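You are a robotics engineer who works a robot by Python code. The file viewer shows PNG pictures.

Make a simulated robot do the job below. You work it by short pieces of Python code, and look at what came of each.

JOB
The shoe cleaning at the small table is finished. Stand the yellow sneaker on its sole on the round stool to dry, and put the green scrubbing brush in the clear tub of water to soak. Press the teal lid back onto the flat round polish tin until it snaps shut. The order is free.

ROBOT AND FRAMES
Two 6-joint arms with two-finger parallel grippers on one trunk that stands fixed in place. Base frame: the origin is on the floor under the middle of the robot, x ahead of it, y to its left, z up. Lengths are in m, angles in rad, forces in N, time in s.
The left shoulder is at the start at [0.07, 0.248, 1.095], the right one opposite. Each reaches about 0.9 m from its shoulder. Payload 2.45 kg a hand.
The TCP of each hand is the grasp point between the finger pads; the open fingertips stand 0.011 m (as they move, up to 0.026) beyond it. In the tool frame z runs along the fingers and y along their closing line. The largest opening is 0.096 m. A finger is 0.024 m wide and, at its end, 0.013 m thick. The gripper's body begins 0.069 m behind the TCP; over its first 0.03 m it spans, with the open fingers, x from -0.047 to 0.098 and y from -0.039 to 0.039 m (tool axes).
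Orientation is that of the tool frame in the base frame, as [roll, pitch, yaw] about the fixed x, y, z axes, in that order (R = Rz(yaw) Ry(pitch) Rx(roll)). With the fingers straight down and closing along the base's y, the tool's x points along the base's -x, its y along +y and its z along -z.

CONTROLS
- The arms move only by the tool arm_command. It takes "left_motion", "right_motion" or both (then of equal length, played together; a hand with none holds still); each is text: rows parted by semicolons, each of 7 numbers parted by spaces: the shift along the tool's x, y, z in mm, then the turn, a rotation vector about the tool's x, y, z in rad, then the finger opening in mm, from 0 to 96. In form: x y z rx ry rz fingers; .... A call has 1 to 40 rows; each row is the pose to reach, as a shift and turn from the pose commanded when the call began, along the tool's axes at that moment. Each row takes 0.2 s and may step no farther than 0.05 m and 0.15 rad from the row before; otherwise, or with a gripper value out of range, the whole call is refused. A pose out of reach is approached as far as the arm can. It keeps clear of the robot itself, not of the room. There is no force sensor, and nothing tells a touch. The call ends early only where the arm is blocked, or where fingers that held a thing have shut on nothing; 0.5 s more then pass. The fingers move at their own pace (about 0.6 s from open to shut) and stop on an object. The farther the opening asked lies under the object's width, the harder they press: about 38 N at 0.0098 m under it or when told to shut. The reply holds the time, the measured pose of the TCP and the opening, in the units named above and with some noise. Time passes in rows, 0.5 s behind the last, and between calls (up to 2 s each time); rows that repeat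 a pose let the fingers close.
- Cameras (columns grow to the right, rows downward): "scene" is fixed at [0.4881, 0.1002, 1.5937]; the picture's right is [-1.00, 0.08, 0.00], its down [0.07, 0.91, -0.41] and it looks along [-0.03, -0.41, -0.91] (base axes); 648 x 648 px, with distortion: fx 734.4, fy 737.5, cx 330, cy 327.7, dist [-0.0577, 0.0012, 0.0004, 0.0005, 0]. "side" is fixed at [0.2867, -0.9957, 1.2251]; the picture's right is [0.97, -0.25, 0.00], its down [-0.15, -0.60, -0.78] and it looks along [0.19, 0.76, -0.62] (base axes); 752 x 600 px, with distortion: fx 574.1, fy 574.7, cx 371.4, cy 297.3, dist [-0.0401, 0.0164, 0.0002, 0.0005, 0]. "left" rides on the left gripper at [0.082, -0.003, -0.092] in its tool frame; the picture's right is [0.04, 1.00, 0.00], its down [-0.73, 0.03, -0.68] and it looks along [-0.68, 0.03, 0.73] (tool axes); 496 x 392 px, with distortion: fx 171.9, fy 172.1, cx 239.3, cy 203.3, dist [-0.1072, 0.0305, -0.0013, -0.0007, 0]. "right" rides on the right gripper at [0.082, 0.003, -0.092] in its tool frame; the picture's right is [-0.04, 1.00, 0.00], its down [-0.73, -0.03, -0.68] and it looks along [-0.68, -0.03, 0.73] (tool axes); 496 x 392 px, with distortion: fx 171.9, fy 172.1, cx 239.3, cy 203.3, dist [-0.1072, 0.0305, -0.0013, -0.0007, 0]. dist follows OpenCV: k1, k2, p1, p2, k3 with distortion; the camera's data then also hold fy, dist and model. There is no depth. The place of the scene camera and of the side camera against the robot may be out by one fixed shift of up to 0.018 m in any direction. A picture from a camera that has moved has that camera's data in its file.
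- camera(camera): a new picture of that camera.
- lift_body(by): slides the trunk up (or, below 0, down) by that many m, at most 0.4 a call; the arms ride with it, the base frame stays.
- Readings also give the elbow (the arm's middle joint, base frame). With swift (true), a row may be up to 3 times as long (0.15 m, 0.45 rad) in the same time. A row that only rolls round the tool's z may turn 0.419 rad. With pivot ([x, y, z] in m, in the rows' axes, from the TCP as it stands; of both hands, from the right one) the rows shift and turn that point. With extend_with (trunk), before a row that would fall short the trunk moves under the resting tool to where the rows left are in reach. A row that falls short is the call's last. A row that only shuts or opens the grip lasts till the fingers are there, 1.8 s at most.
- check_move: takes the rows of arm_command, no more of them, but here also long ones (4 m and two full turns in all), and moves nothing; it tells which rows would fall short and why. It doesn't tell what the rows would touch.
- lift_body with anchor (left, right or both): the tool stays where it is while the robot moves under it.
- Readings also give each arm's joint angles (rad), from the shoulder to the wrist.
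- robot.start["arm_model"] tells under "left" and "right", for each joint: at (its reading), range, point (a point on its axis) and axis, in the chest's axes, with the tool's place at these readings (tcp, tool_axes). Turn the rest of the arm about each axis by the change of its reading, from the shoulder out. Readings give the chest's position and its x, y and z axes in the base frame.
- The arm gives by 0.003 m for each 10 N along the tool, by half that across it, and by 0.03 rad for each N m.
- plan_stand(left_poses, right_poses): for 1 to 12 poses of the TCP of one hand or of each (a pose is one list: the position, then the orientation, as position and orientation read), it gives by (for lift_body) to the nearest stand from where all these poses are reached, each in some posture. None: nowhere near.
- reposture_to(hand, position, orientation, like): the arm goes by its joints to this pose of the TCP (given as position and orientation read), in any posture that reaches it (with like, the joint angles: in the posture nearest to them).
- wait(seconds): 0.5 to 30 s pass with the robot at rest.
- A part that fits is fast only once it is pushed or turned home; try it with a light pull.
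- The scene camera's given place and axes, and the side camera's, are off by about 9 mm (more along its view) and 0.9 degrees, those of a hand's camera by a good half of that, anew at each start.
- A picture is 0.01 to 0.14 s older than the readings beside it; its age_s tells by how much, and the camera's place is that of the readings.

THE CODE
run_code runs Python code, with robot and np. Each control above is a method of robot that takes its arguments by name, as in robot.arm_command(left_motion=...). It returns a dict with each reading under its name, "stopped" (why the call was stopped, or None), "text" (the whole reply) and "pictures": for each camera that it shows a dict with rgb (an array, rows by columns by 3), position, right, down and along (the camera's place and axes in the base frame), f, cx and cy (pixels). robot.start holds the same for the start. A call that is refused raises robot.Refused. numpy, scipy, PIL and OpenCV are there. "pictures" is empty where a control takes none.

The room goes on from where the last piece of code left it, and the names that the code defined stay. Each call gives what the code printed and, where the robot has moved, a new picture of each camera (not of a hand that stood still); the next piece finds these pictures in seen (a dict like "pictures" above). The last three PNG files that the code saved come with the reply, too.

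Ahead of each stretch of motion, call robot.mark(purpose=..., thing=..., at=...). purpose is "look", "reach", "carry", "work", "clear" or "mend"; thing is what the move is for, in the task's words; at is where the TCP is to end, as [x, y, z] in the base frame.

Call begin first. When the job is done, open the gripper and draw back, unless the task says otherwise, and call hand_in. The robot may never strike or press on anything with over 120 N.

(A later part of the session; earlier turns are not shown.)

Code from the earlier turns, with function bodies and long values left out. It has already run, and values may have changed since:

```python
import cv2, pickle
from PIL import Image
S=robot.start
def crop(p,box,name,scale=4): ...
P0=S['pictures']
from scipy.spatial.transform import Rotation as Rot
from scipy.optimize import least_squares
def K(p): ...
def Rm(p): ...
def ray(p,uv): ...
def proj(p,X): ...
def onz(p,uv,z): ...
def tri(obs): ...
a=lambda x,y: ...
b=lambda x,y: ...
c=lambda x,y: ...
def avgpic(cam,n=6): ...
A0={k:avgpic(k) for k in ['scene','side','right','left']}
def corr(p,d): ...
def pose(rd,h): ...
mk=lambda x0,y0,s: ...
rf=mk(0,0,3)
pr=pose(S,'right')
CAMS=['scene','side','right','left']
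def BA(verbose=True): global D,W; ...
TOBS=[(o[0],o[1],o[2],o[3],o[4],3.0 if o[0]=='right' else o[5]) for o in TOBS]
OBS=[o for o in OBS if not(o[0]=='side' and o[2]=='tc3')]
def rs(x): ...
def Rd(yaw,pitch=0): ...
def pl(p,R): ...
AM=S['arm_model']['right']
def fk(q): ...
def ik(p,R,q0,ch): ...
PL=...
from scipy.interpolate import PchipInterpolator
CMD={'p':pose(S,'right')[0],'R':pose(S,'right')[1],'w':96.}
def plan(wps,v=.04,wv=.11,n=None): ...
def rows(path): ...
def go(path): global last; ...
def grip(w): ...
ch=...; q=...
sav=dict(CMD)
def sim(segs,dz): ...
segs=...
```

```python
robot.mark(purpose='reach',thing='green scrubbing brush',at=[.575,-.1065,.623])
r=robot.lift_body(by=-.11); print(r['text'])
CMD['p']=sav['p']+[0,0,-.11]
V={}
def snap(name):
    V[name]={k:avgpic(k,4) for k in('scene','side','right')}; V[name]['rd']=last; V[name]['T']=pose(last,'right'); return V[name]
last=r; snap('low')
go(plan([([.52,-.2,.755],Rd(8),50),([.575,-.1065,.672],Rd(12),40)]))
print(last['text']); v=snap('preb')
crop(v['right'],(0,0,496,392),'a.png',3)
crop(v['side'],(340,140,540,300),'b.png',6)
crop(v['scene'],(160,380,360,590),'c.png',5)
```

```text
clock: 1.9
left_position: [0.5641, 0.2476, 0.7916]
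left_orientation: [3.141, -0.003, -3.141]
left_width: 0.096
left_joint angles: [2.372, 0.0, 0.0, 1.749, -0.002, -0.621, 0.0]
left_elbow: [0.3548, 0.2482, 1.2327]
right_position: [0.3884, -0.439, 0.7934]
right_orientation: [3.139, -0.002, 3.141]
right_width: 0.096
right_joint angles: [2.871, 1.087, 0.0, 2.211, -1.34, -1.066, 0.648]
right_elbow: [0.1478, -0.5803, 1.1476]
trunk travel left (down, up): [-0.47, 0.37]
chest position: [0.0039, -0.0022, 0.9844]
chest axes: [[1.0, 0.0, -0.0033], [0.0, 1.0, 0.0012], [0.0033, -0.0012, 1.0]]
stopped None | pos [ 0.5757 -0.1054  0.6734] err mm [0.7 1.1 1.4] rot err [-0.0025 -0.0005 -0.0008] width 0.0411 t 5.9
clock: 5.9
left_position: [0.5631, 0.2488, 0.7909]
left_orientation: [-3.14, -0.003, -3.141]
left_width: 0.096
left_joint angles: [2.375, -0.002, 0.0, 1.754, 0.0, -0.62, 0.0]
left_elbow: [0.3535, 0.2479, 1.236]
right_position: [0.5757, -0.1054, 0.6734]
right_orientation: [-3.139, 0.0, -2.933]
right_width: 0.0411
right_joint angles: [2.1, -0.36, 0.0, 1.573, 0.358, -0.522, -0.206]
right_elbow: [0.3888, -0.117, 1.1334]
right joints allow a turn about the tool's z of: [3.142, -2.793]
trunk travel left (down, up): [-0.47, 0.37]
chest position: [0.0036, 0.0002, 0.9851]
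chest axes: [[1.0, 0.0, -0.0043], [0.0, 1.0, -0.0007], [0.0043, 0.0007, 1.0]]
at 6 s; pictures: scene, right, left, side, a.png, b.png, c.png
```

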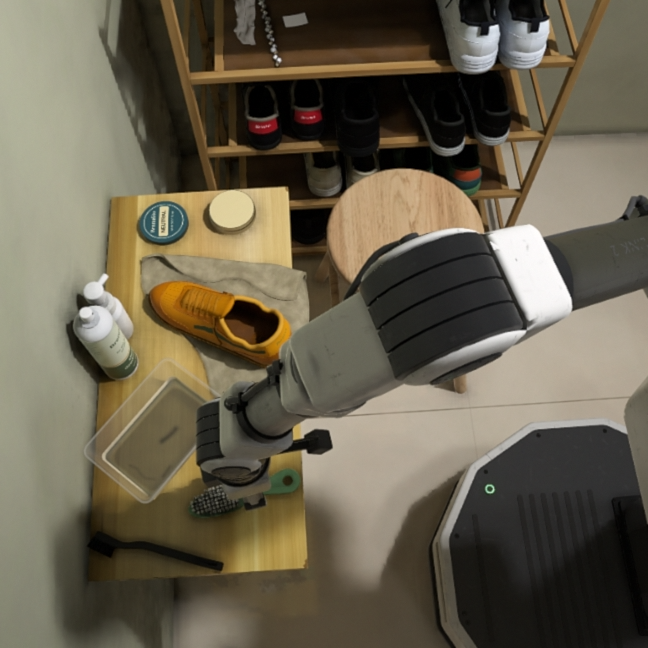

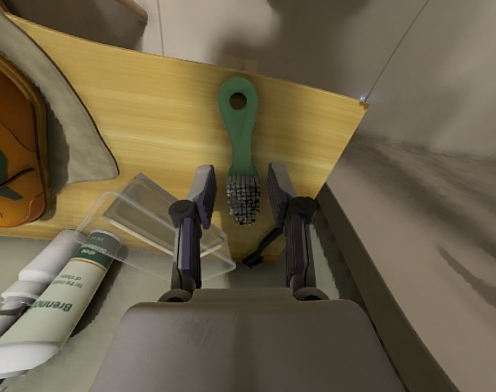

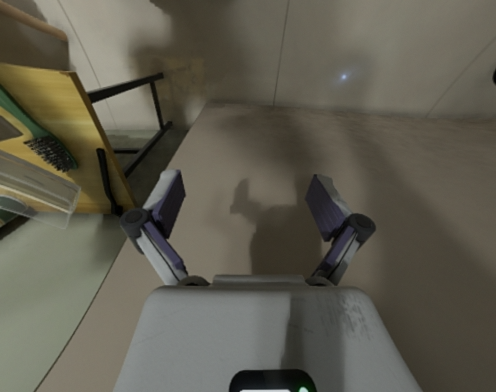

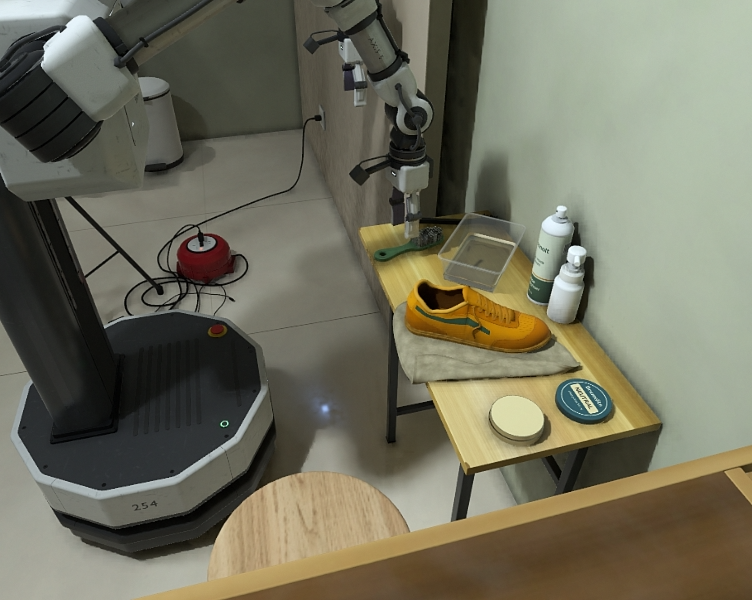

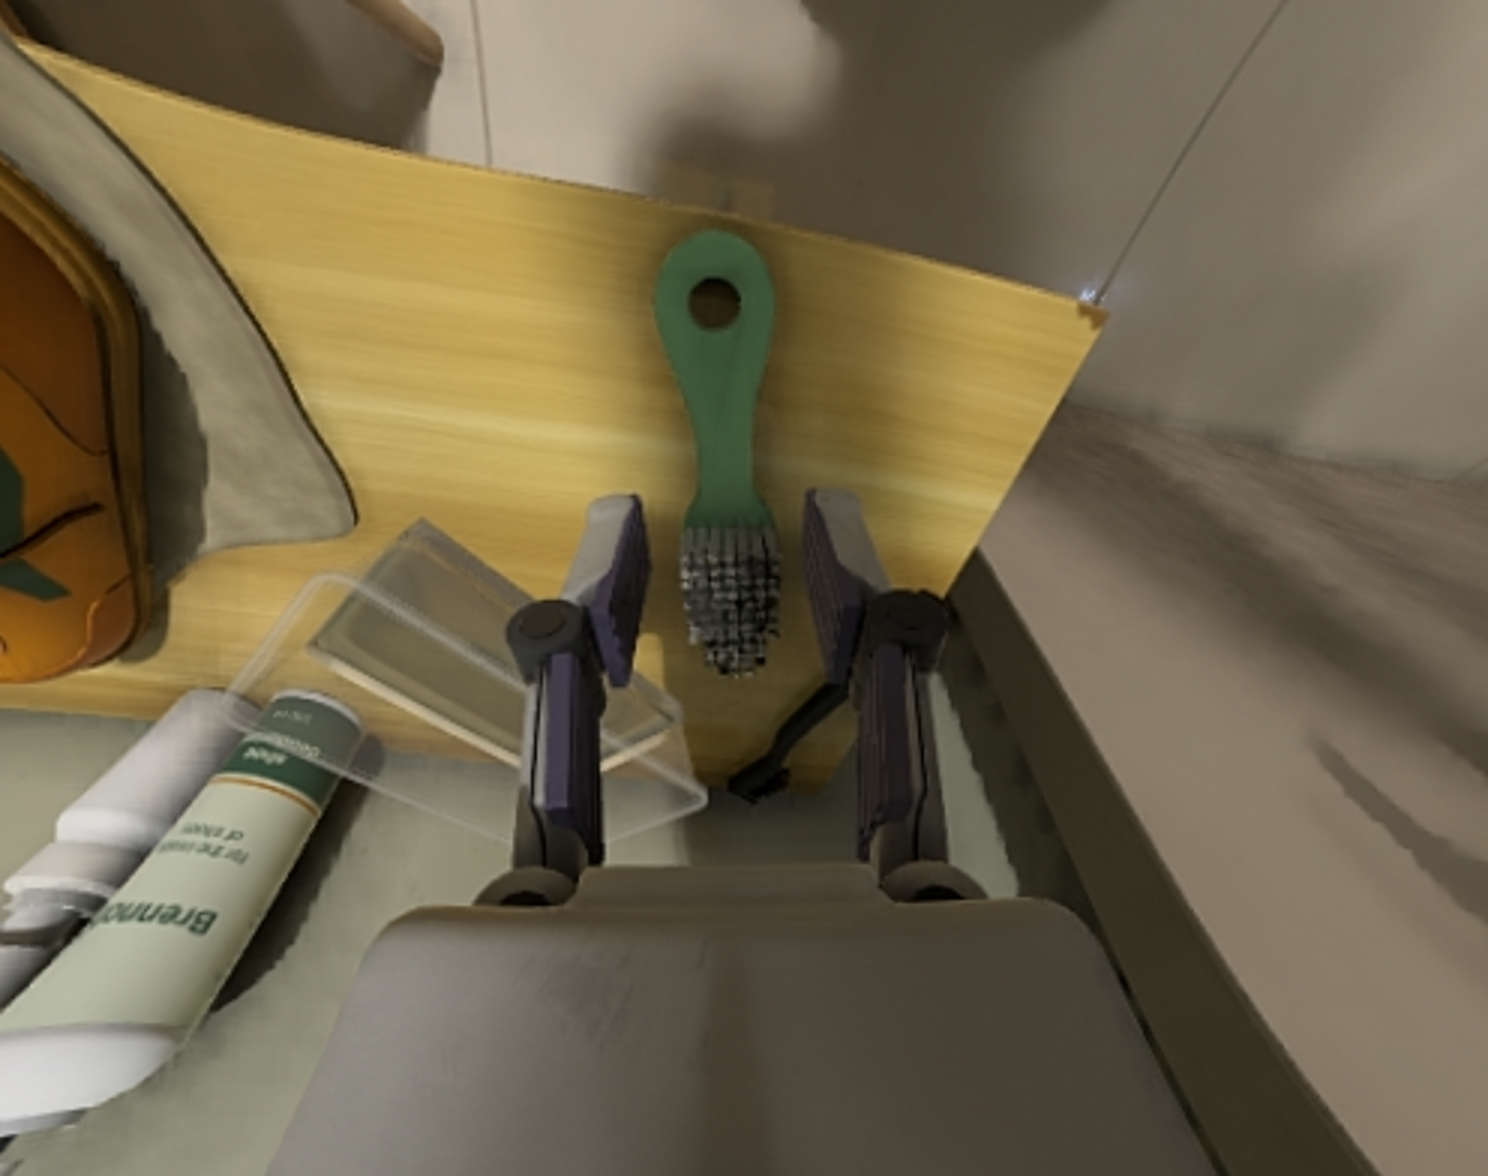

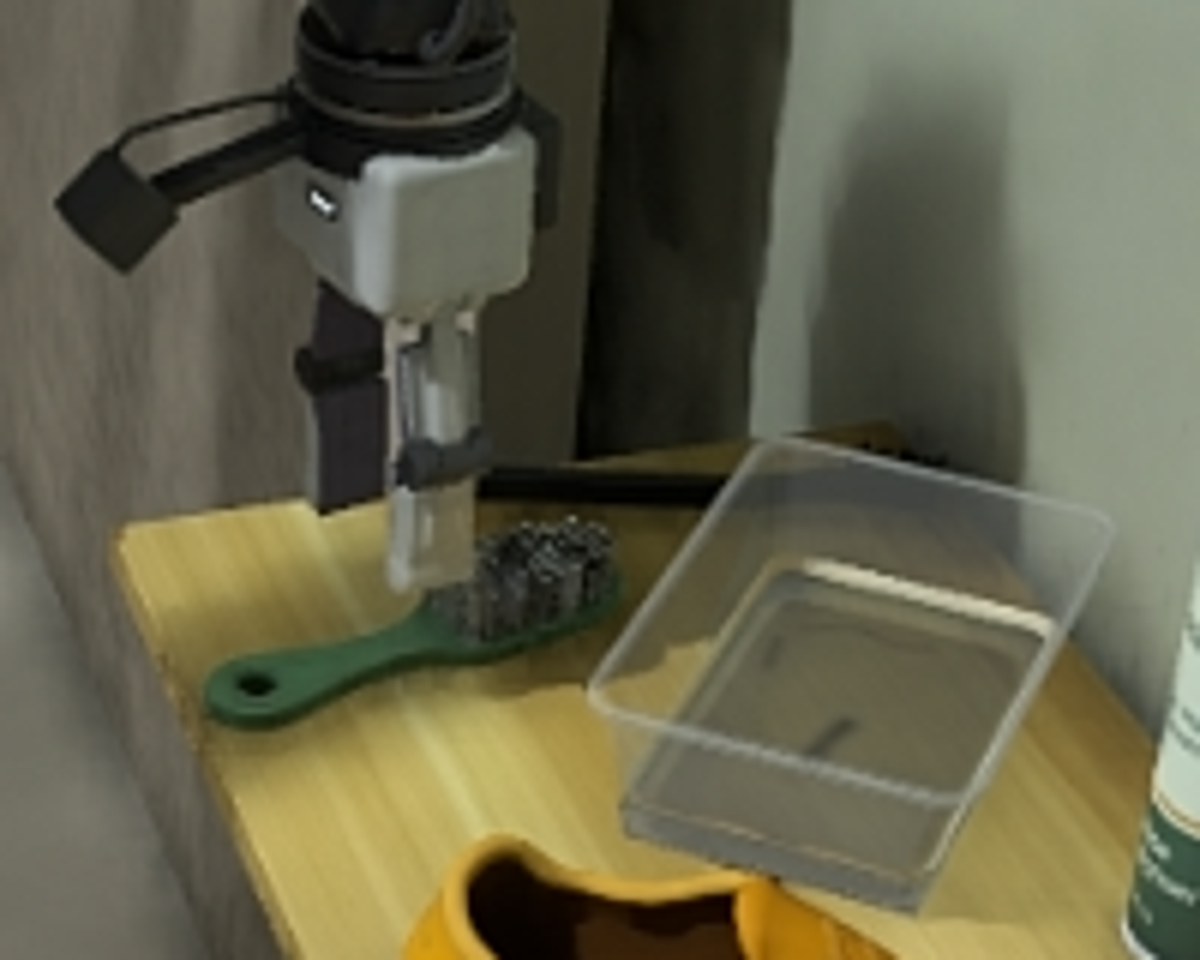

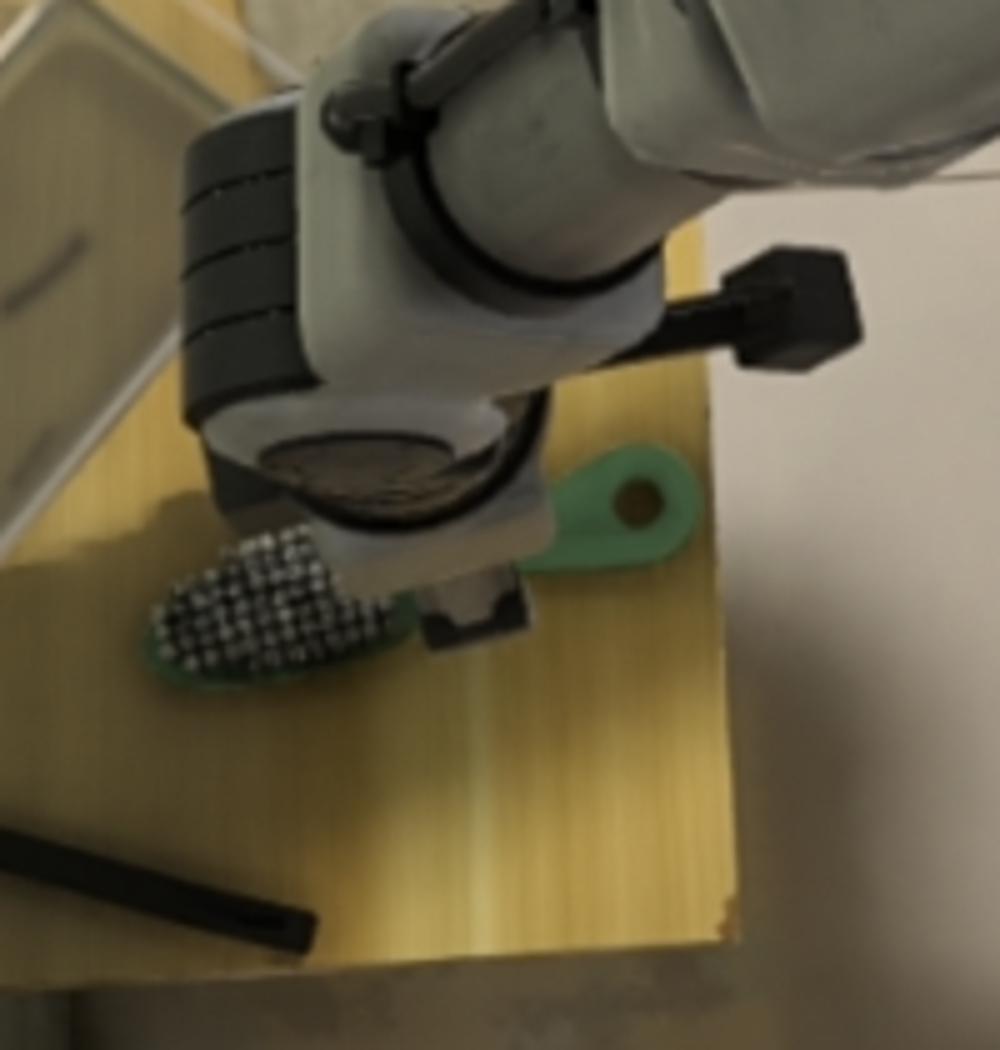

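```python
crop(V['low']['right'],(100,110,496,330),'a.png',4)
print(V['preb']['right']['position'],V['preb']['T'][0]+V['preb']['T'][1]@[.082,.003,-.092])
print(V['low']['right']['position'],V['low']['T'][0]+V['low']['T'][1]@[.082,.003,-.092])
print(P0['right']['position'],pr[0]+pr[1]@[.082,.003,-.092])
print(last['pictures']['right']['position'],seen['right']['position'])
cl=corr(V['low']['right'],D['right']);cb=corr(V['preb']['right'],D['right'])
for k in W: print(k,((proj(cl,W[k])[0]+.5-[100,110])*4).round(),((proj(cb,W[k])[0]+.5)*3).round())
```

```text
[ 0.4944 -0.1189  0.7647] [ 0.4948 -0.1192  0.7654]
[ 0.3072 -0.437   0.8869] [ 0.3066 -0.4362  0.8856]
[ 0.3067 -0.4368  0.9954] [ 0.3061 -0.4375  0.9947]
Traceback (most recent call last):
  File "code13", line 6, in <module>
    print(last['pictures']['right']['position'],seen['right']['position'])
          ~~~~~~~~~~~~~~~~^^^^^^^^^
KeyError: 'right'
at 6 s; pictures: a.png
```

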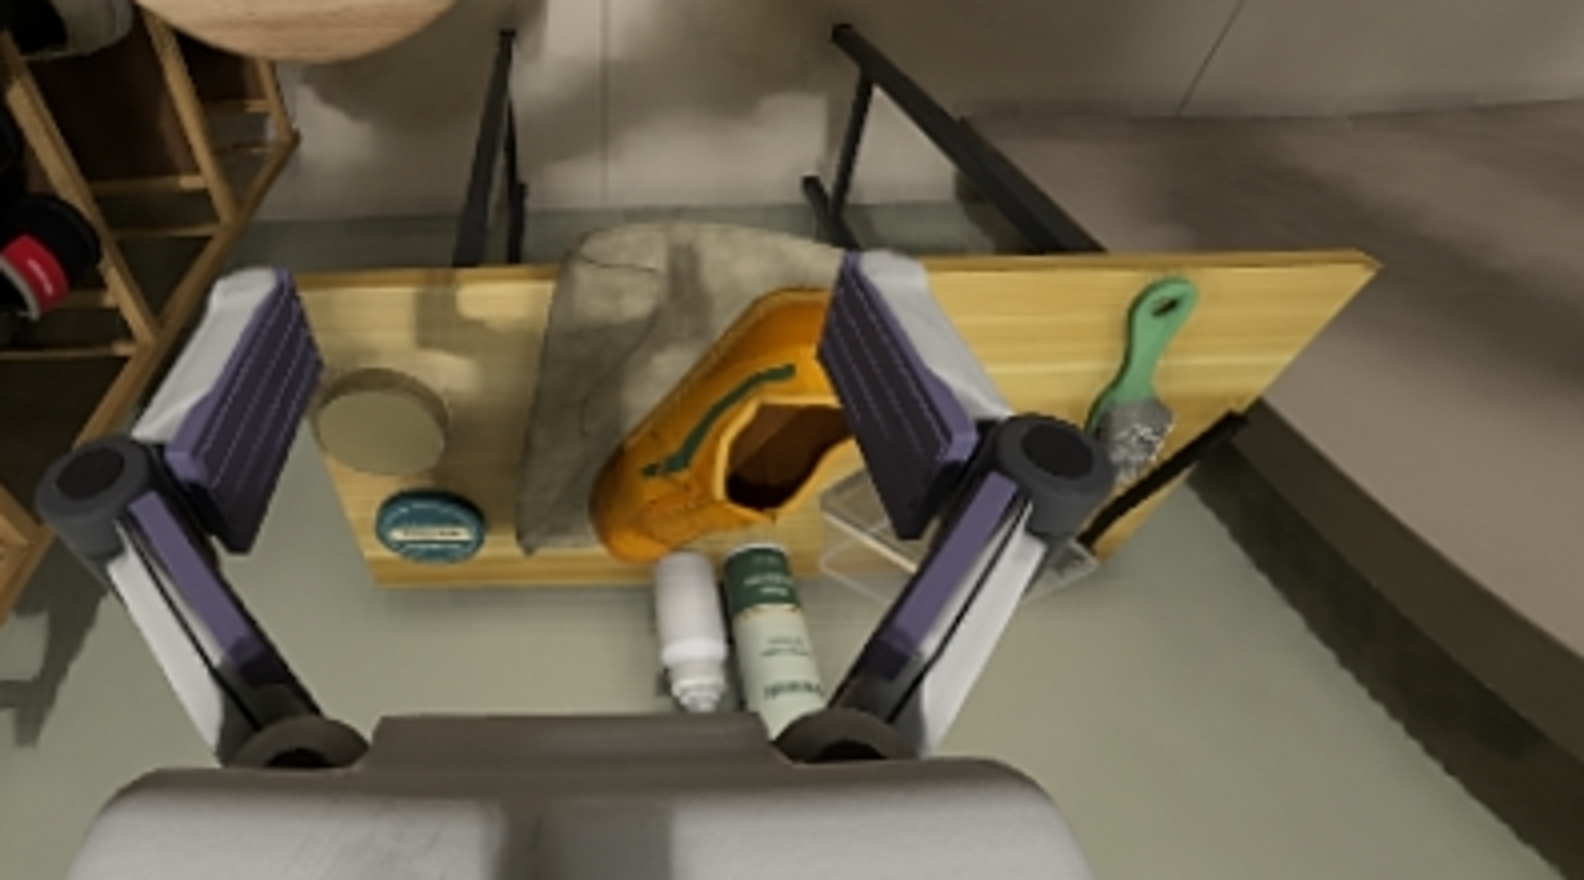

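```python
la=mk(100,110,4); sp=mk(340,140,6)
for k,u in {'tc2':la(377,587),'tc3':la(1384,266),'lid':la(431,534),'tin':la(380,432),'hole':la(1164,306)}.items(): OBS.append(('right',V['low']['right'],k,u,.7))
for k,u in {'tc3':rf(1109,315),'hole':rf(714,304),'tub2':rf(325,574),'tub3':rf(706,798)}.items(): OBS.append(('right',V['preb']['right'],k,u,.7 if k[:3]!='tub' else 2))
OBS.append(('side',P0['side'],'tc3',sp(113,527),.7))
T=V['preb']['T']
for X,u in [([.011,-.0205,.0255],rf(637,496)),([.011,.0205,.0255],rf(808,490))]: TOBS.append(('right',V['preb']['right'],T,X,u,2.))
for X,u in [([.011,.0205,.0255],sp(320,516)),([0,-.0305,.0255],sp(437,587))]: TOBS.append(('side',P0['side'],T,X,u,1.2))
def BA(verbose=True):
    global D,W,DV
    names=sorted({o[2] for o in OBS}); views=list({id(o[1]) for o in OBS if o[0]=='right'}); n0=24+6*len(views)
    X0=[tri([(o[1],o[3]) for o in OBS if o[2]==n])[0] for n in names]
    def un(x): return {c:x[6*i:6*i+6] for i,c in enumerate(CAMS)},{v:x[24+6*i:30+6*i] for i,v in enumerate(views)},{n:x[n0+3*i:n0+3+3*i] for i,n in enumerate(names)}
    def res(x):
        D,DV,W=un(x); r=[]; cache={}
        def cp(c,p):
            if id(p) not in cache: cache[id(p)]=corr(p,D[c]+DV.get(id(p),0))
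            return cache[id(p)]
        for c_,p,n,u,s in OBS: r+=list((proj(cp(c_,p),W[n])[0]-u)/s)
        for c_,p,T,X,u,s in TOBS: r+=list((proj(corr(p,D[c_]),T[0]+T[1]@X)[0]-u)/s)
        for c_ in CAMS:
            f=c_ in('scene','side'); r+=list(D[c_][:3]/(.011 if f else np.array([.0025,.0025,.004])))+list(D[c_][3:]/(.01 if f else .0055))
        for v in views: r+=list(DV[v][:3]/.0007)+list(DV[v][3:]/.0015)
        z=[W[k][2] for k in('tc1','tc2','tc3','tc4')]; r+=list((z-np.mean(z))/.0005)
        return np.array(r)
    s=least_squares(res,np.r_[np.zeros(n0),np.ravel(X0)],x_scale=.01,loss='soft_l1',max_nfev=25)
    D,DV,W=un(s.x); sd=np.sqrt(np.diag(np.linalg.inv(s.jac.T@s.jac))); DS,_,WS=un(sd)
    if verbose:
        print('cost',s.cost)
        for c_ in CAMS: print(c_,D[c_],DS[c_])
        for n in names: print(n,W[n],WS[n])
        for i,o in enumerate(OBS):
            e=s.fun[2*i:2*i+2]*o[4]
            if np.linalg.norm(e)>1.0: print('  big',o[0],o[2],e)
        print('tool',s.fun[2*len(OBS):2*len(OBS)+2*len(TOBS)].round(1))
BA()
def intool(p,T):
    q=dict(p);q['position']=T[1].T@(p['position']-T[0])
    for k in('right','down','along'): q[k]=T[1].T@p[k]
    return q
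HC=intool(corr(V['preb']['right'],D['right']),T)
def onx(u,x):
    o,d=ray(HC,u);return o+d*(x-o[0])/d[0]
for nm,us in {'tip96':[(514,532),(937,520)],'tip41':[(637,496),(808,490)],'kn96':[(366,686),(1092,668)],'kn41':[(541,620),(910,610)],'piv':[(515,912),(938,902)],'knout41':[(505,630),(948,615)],'tipout41':[(590,505),(856,497)]}.items(): print(nm,[onx(rf(*u),.012) for u in us])
cb=corr(V['preb']['right'],D['right']+DV[id(V['preb']['right'])])
print([onz(cb,rf(*u),W['hole'][2])[:2] for u in[(714,230),(655,300),(774,300),(698,465),(752,465),(686,520),(770,520)]])
```

```text
cost 15.156938548642742
scene [-0.0002 -0.002  -0.0137  0.0046  0.0042  0.0116] [0.0055 0.005  0.0036 0.0048 0.0055 0.0036]
side [-0.0056 -0.0044  0.0021  0.0064 -0.0043 -0.0046] [0.0031 0.0027 0.0043 0.003  0.0033 0.0039]
right [-0.0015  0.002   0.0058 -0.0011 -0.0035  0.0022] [0.001  0.001  0.0017 0.0035 0.003  0.0032]
left [-0.0008  0.0018  0.0001  0.0022 -0.0014  0.012 ] [0.0024 0.0029 0.0027 0.005  0.0046 0.0077]
hole [ 0.5305 -0.1164  0.6058] [0.0013 0.0012 0.002 ]
lid [ 0.71   -0.5412  0.6087] [0.0023 0.0017 0.0022]
pump [ 0.7737 -0.3601  0.7322] [0.0023 0.0019 0.0023]
spray [ 0.7674 -0.3051  0.777 ] [0.0022 0.0019 0.0021]
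tc1 [ 0.5101 -0.5993  0.5977] [0.0018 0.002  0.002 ]
tc2 [ 0.7994 -0.6007  0.5976] [0.0029 0.002  0.002 ]
tc3 [0.5116 0.0004 0.5977] [0.0013 0.0016 0.002 ]
tc4 [ 0.801  -0.0008  0.5977] [0.0022 0.0019 0.002 ]
tin [ 0.5996 -0.5512  0.6162] [0.002  0.0017 0.0021]
tub1 [ 0.6901 -0.2882  0.6519] [0.0021 0.002  0.0028]
tub2 [ 0.6048 -0.2151  0.6542] [0.0017 0.0017 0.0023]
tub3 [ 0.7133 -0.0889  0.6521] [0.0025 0.0019 0.0027]
tub4 [ 0.7982 -0.1614  0.6529] [0.0027 0.0022 0.0032]
  big side tub3 [ 1.3395 -0.1345]
  big side tub4 [-1.1761  0.2305]
  big right tc1 [-0.9034 -0.6437]
tool [ 0.4 -0.4 -0.  -0.2 -1.  -0.4 -0.4 -0.1  0.1  0.1 -0.3 -0.2 -0.6 -0.5
  0.6  0.4 -0.7  0.6  0.6 -0.4 -0.5 -0.7]
tip96 [array([ 0.012 , -0.0487,  0.011 ]), array([0.012 , 0.0494, 0.0107])]
tip41 [array([ 0.012 , -0.0213,  0.0251]), array([0.012 , 0.0214, 0.0255])]
kn96 [array([ 0.012 , -0.0619, -0.0348]), array([ 0.012 ,  0.0621, -0.0347])]
kn41 [array([ 0.012 , -0.0342, -0.0192]), array([ 0.012 ,  0.0347, -0.0192])]
piv [array([ 0.012 , -0.025 , -0.0699]), array([ 0.012 ,  0.0251, -0.0695])]
knout41 [array([ 0.012 , -0.0405, -0.0217]), array([ 0.012 ,  0.0414, -0.0208])]
tipout41 [array([ 0.012 , -0.0326,  0.0217]), array([0.012 , 0.0327, 0.0216])]
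[array([ 0.5136, -0.119 ]), array([ 0.5324, -0.1321]), array([ 0.5268, -0.1003]), array([ 0.5792, -0.1134]), array([ 0.5762, -0.0959]), array([ 0.6011, -0.1145]), array([ 0.5959, -0.0851])]
at 6 s; pictures: none, as the robot has not moved
```

```python
ZT=.5977
tipz=lambda w:.026-(.051-np.sqrt(.051**2-(w/2-.0113)**2))
robot.mark(purpose='reach',thing='green scrubbing brush',at=[.575,-.1058,.6245])
path=plan([([.575,-.1058,.6245],Rd(12),38)],n=5)
go(path+[(path[-1][0],path[-1][1],8)])
v=snap('gb')
crop(v['right'],(120,20,380,290),'a.png',4)
crop(v['side'],(340,160,540,300),'b.png',6)
```

```text
stopped None | pos [ 0.5743 -0.1053  0.626 ] err mm [-0.7  0.5  1.5] rot err [-0.0051  0.002  -0.0018] width 0.026 t 7.8
at 8 s; pictures: scene, right, side, a.png, b.png
```

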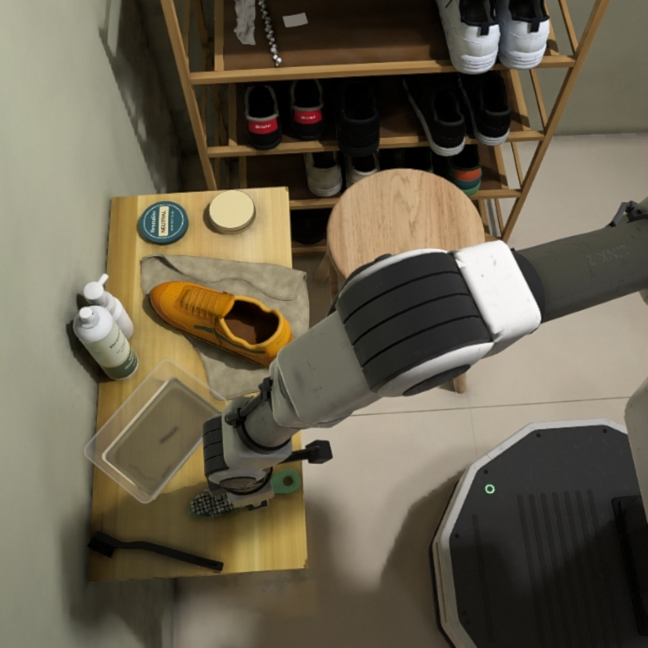

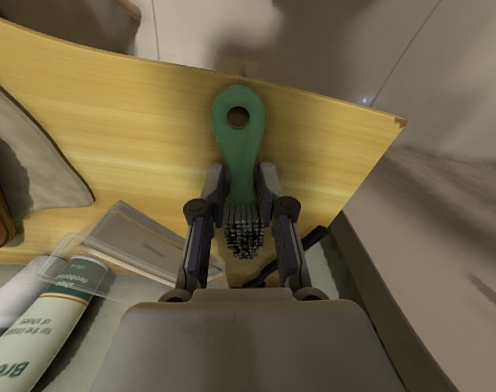

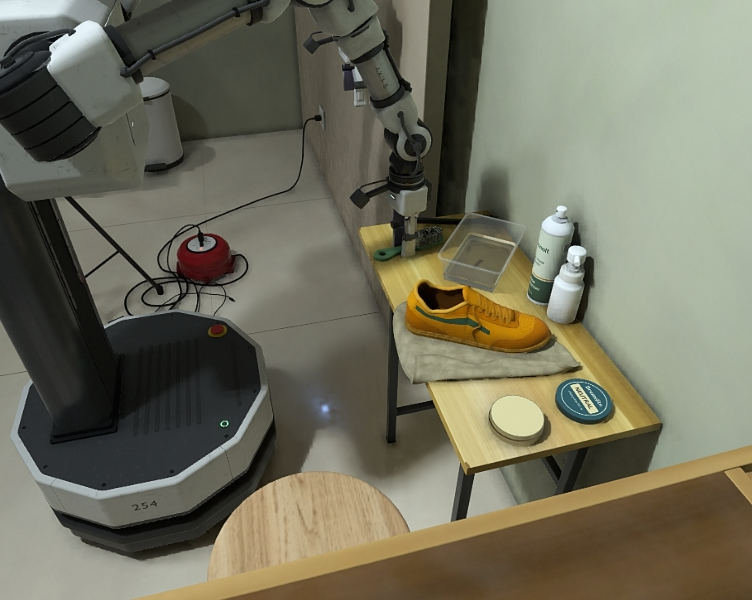

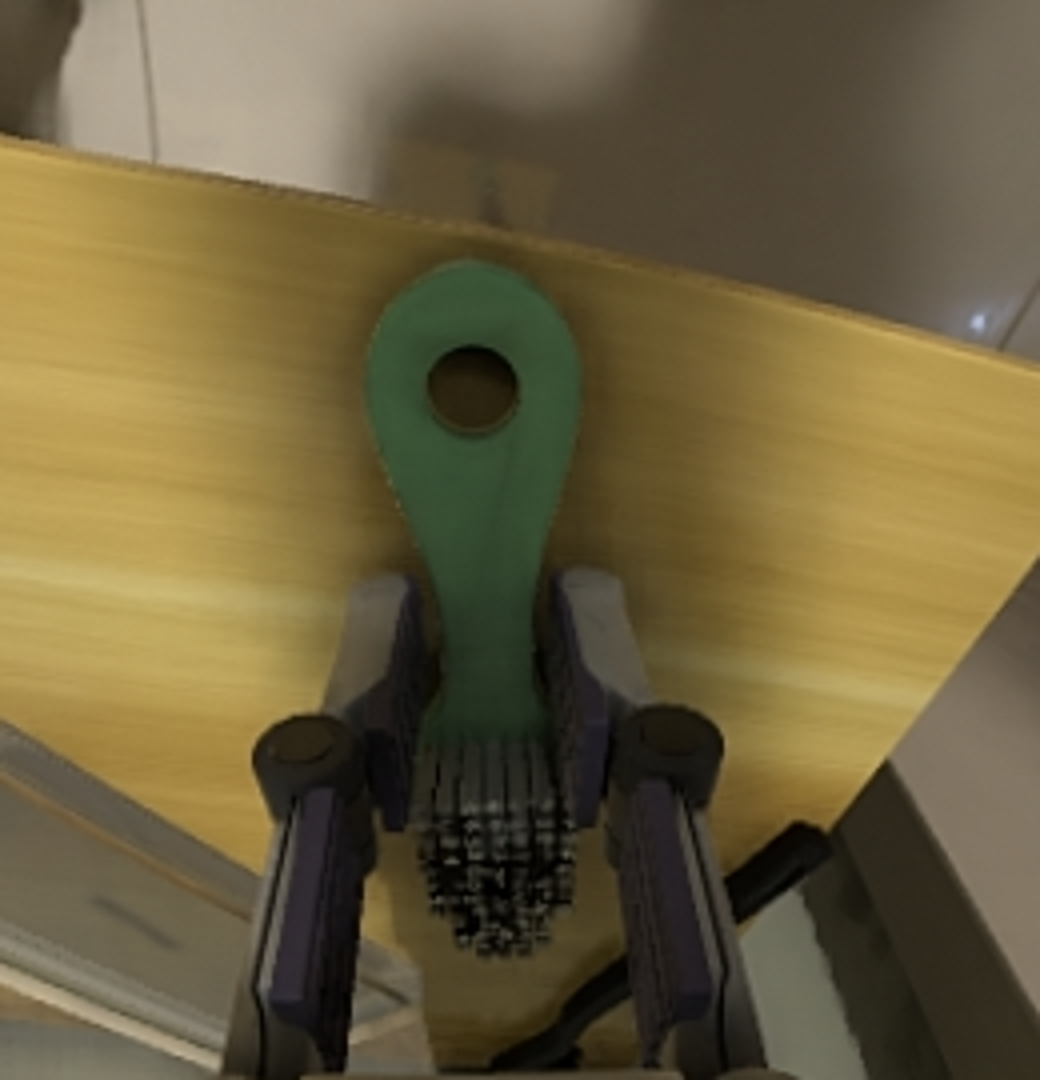

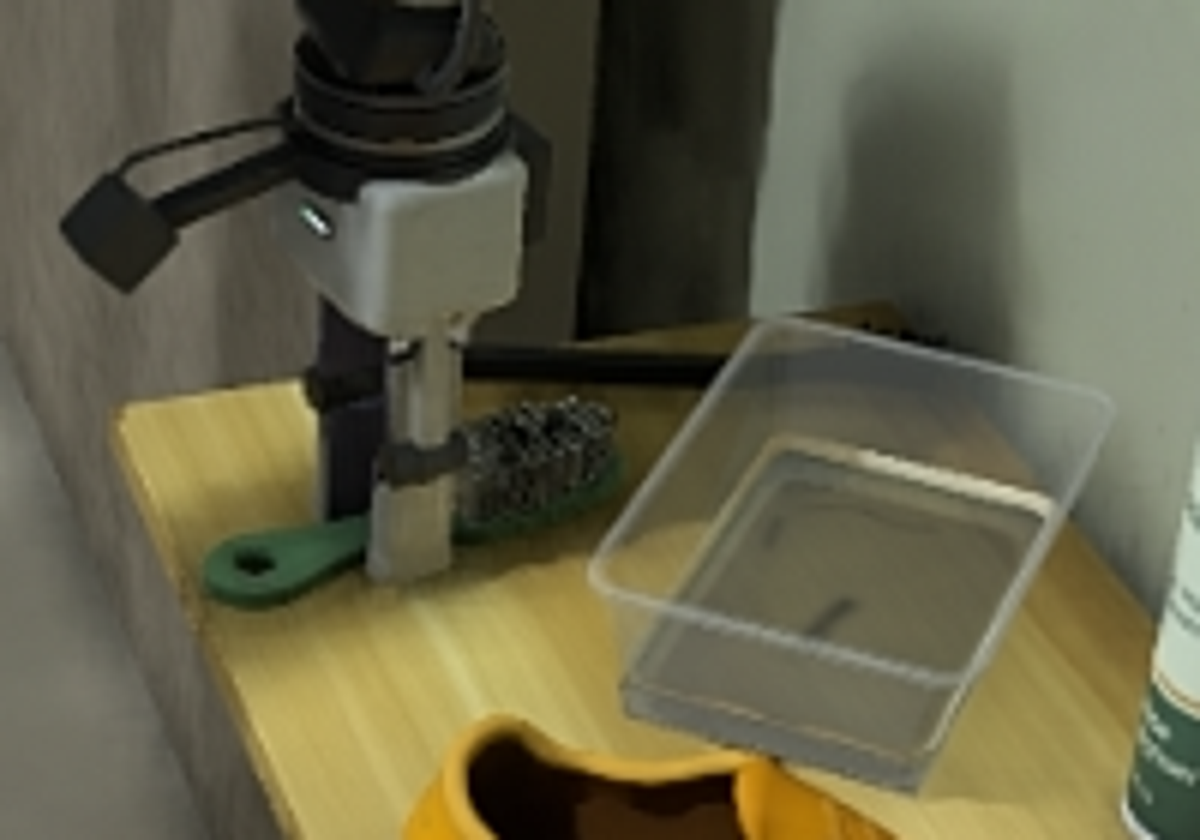

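```python
C={k:corr(A0[k],D[k]) for k in CAMS}
def ortho(p,cen,ang,z,half=(.1,.07),res=.00025,grid=.01):
    t=np.array([np.cos(np.radians(ang)),np.sin(np.radians(ang))]);n=np.array([-t[1],t[0]])
    us=np.arange(-half[0],half[0],res);vs=np.arange(half[1],-half[1],-res);U,Vv=np.meshgrid(us,vs)
    X=np.c_[np.array(cen)[:2]+U.reshape(-1,1)*t+Vv.reshape(-1,1)*n,np.full(U.size,z)]
    uv=proj(p,X).reshape(*U.shape,2).astype(np.float32)
    im=cv2.remap(np.asarray(p['rgb']).astype(np.uint8),uv[...,0],uv[...,1],cv2.INTER_CUBIC)
    if grid:
        for gu in np.arange(-20,21)*grid:
            for gv in np.arange(-20,21)*grid:
                cv2.circle(im,(int(round((gu+half[0])/res)),int(round((half[1]-gv)/res))),2 if gu==0 or gv==0 else 1,(255,0,0),-1)
    return im
tc=[.7018,-.1885]
ims=[np.hstack([ortho(C[k],tc,49.3,z) for k in('scene','side')]) for z in(.653,.614,.598)]
Image.fromarray(np.vstack(ims)).save('a.png')
print(np.abs(seen['right']['rgb'].astype(float)-v['right']['rgb'])[160:260,180:300].mean())
```

```text
1.0345833333333334
at 8 s; pictures: a.png
```

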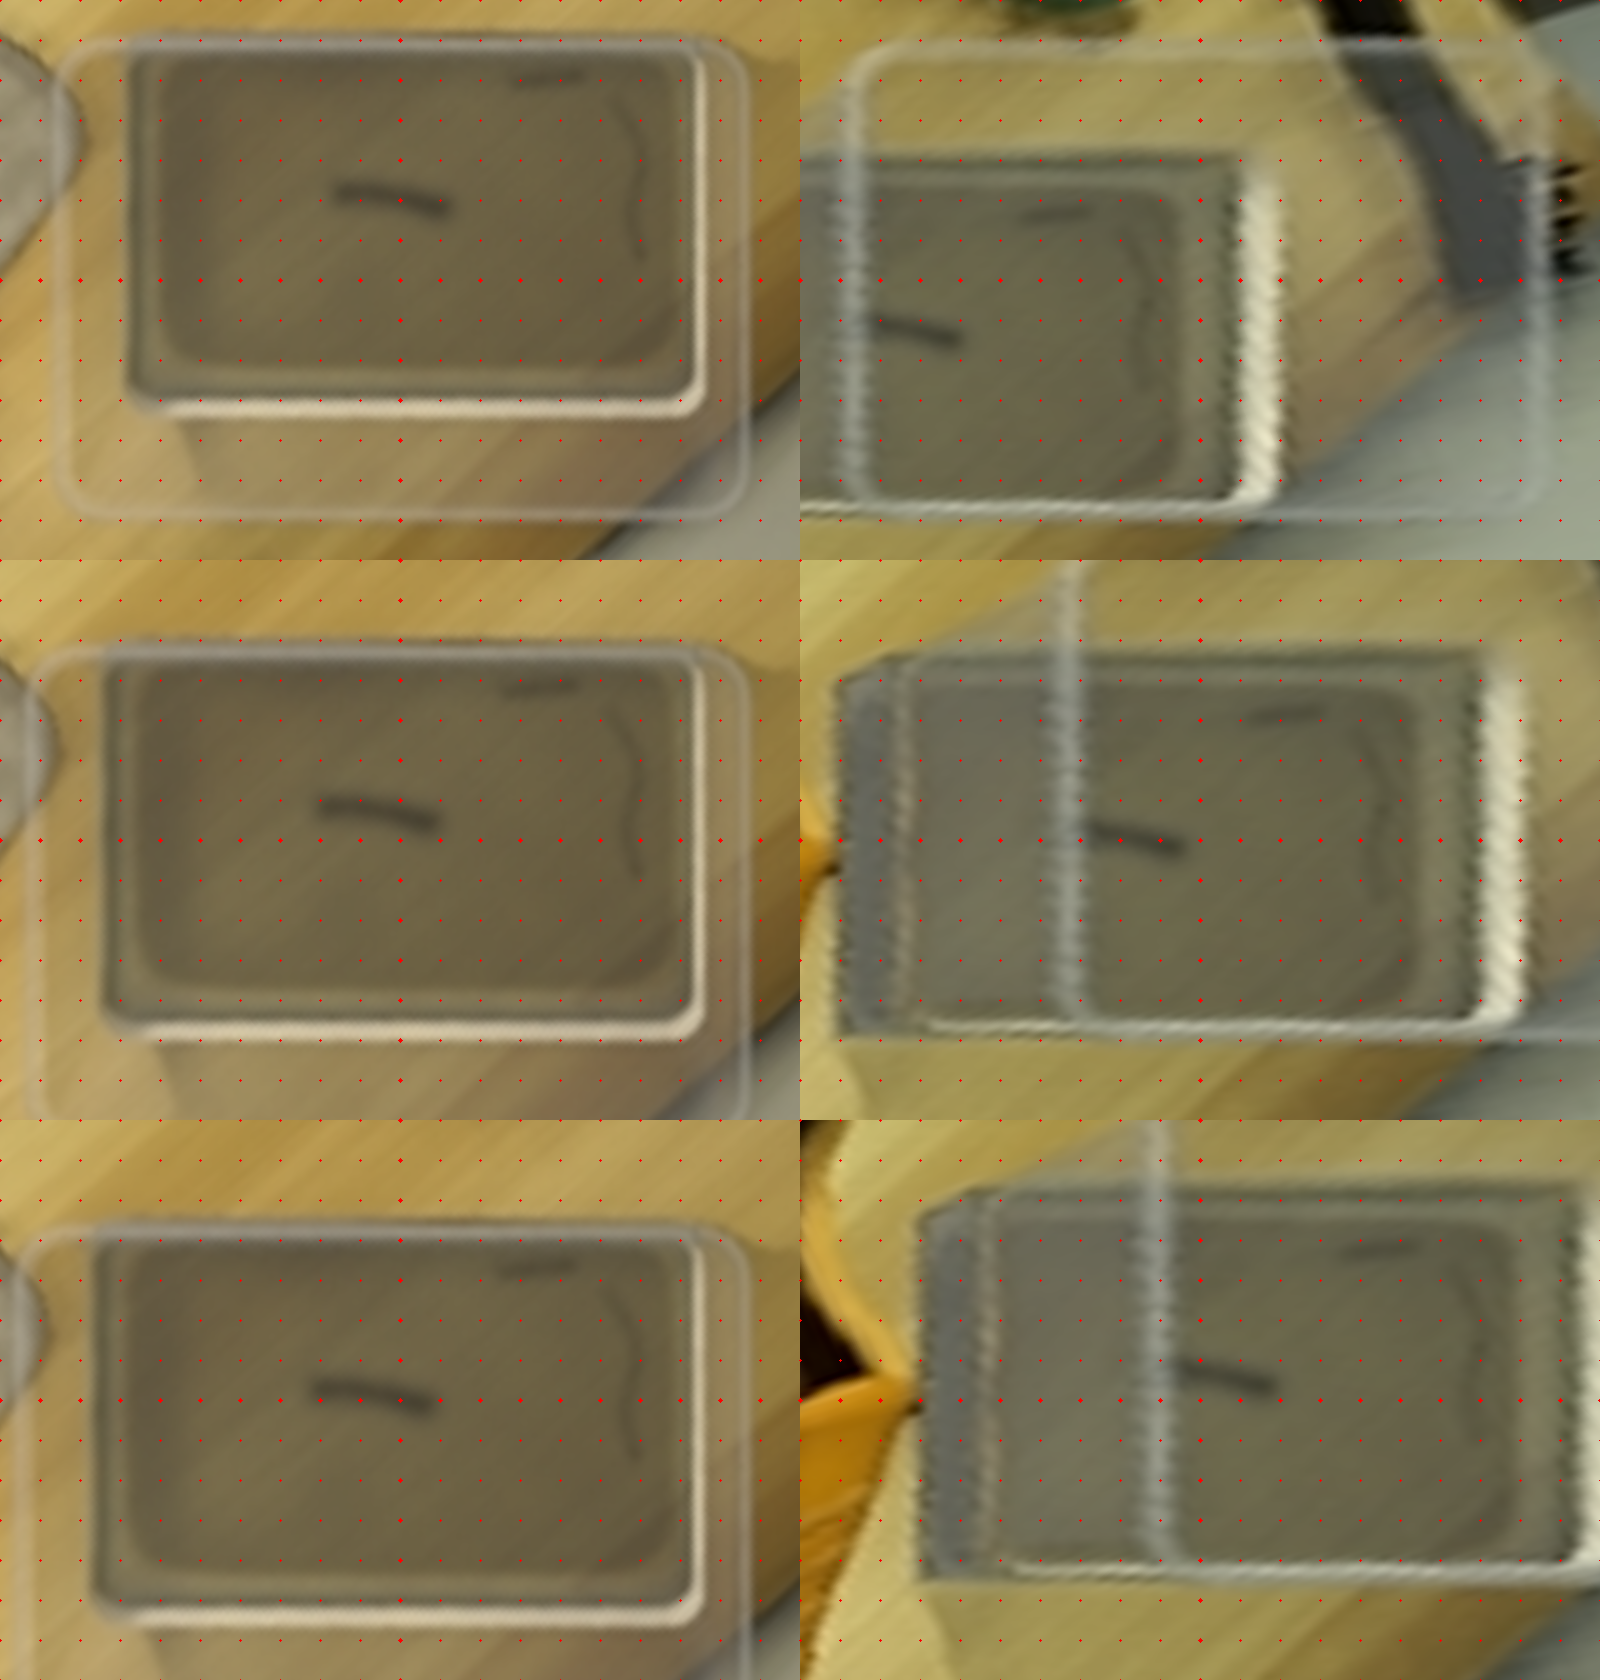

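```python
Tg=V['gb']['T']
Image.fromarray(np.vstack([ortho(p,[.575,-.1053],12,.604,half=(.11,.03),res=.0002) for p in(C['scene'],corr(V['gb']['right'],D['right']),corr(V['gb']['scene'],D['scene']))])).save('a.png')
t_=np.array([np.cos(np.radians(49.3)),np.sin(np.radians(49.3))]);n_=np.array([-t_[1],t_[0]])
head=tc+t_*(.0695-.013)-n_*(.0425-.014); hand=tc-t_*(.0745-.0165)+n_*(.0475-.0165)
d=head-hand; L=np.linalg.norm(d); d/=L; yawb=np.degrees(np.arctan2(d[1],d[0])); print(L,yawb)
# end-circle centres along brush from TCP: -0.0465 and +0.081
tipb=(head+hand)/2-d*(.081-.0465)/2
Rb=Rd(yawb,6); Pb=np.r_[tipb,.6125]-Rb[:,2]*.0275; print(Pb)
robot.mark(purpose='carry',thing='green scrubbing brush',at=[float(x) for x in Pb])
path=plan([([.576,-.1065,.675],Rd(12),8),([.60,-.125,.706],Rd(15,1),8),([Pb[0],Pb[1],.70],Rb,8)],v=.03)
print(robot.check_move(right_motion=rows(path+[(Pb,Rb,8)]))['text'])
go(path)
v=snap('pret')
crop(v['right'],(60,20,440,320),'b.png',3)
crop(v['side'],(400,120,600,300),'c.png',6)
```

```text
0.12903681645173992 21.841326288483163
[ 0.687  -0.1936  0.6398]
every row is in reach
stopped None | pos [ 0.686  -0.1915  0.701 ] err mm [-1.   2.1  1. ] rot err [-0.0007  0.0033  0.0013] width 0.026 t 10.8
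at 11 s; pictures: scene, right, side, a.png, b.png, c.png
```

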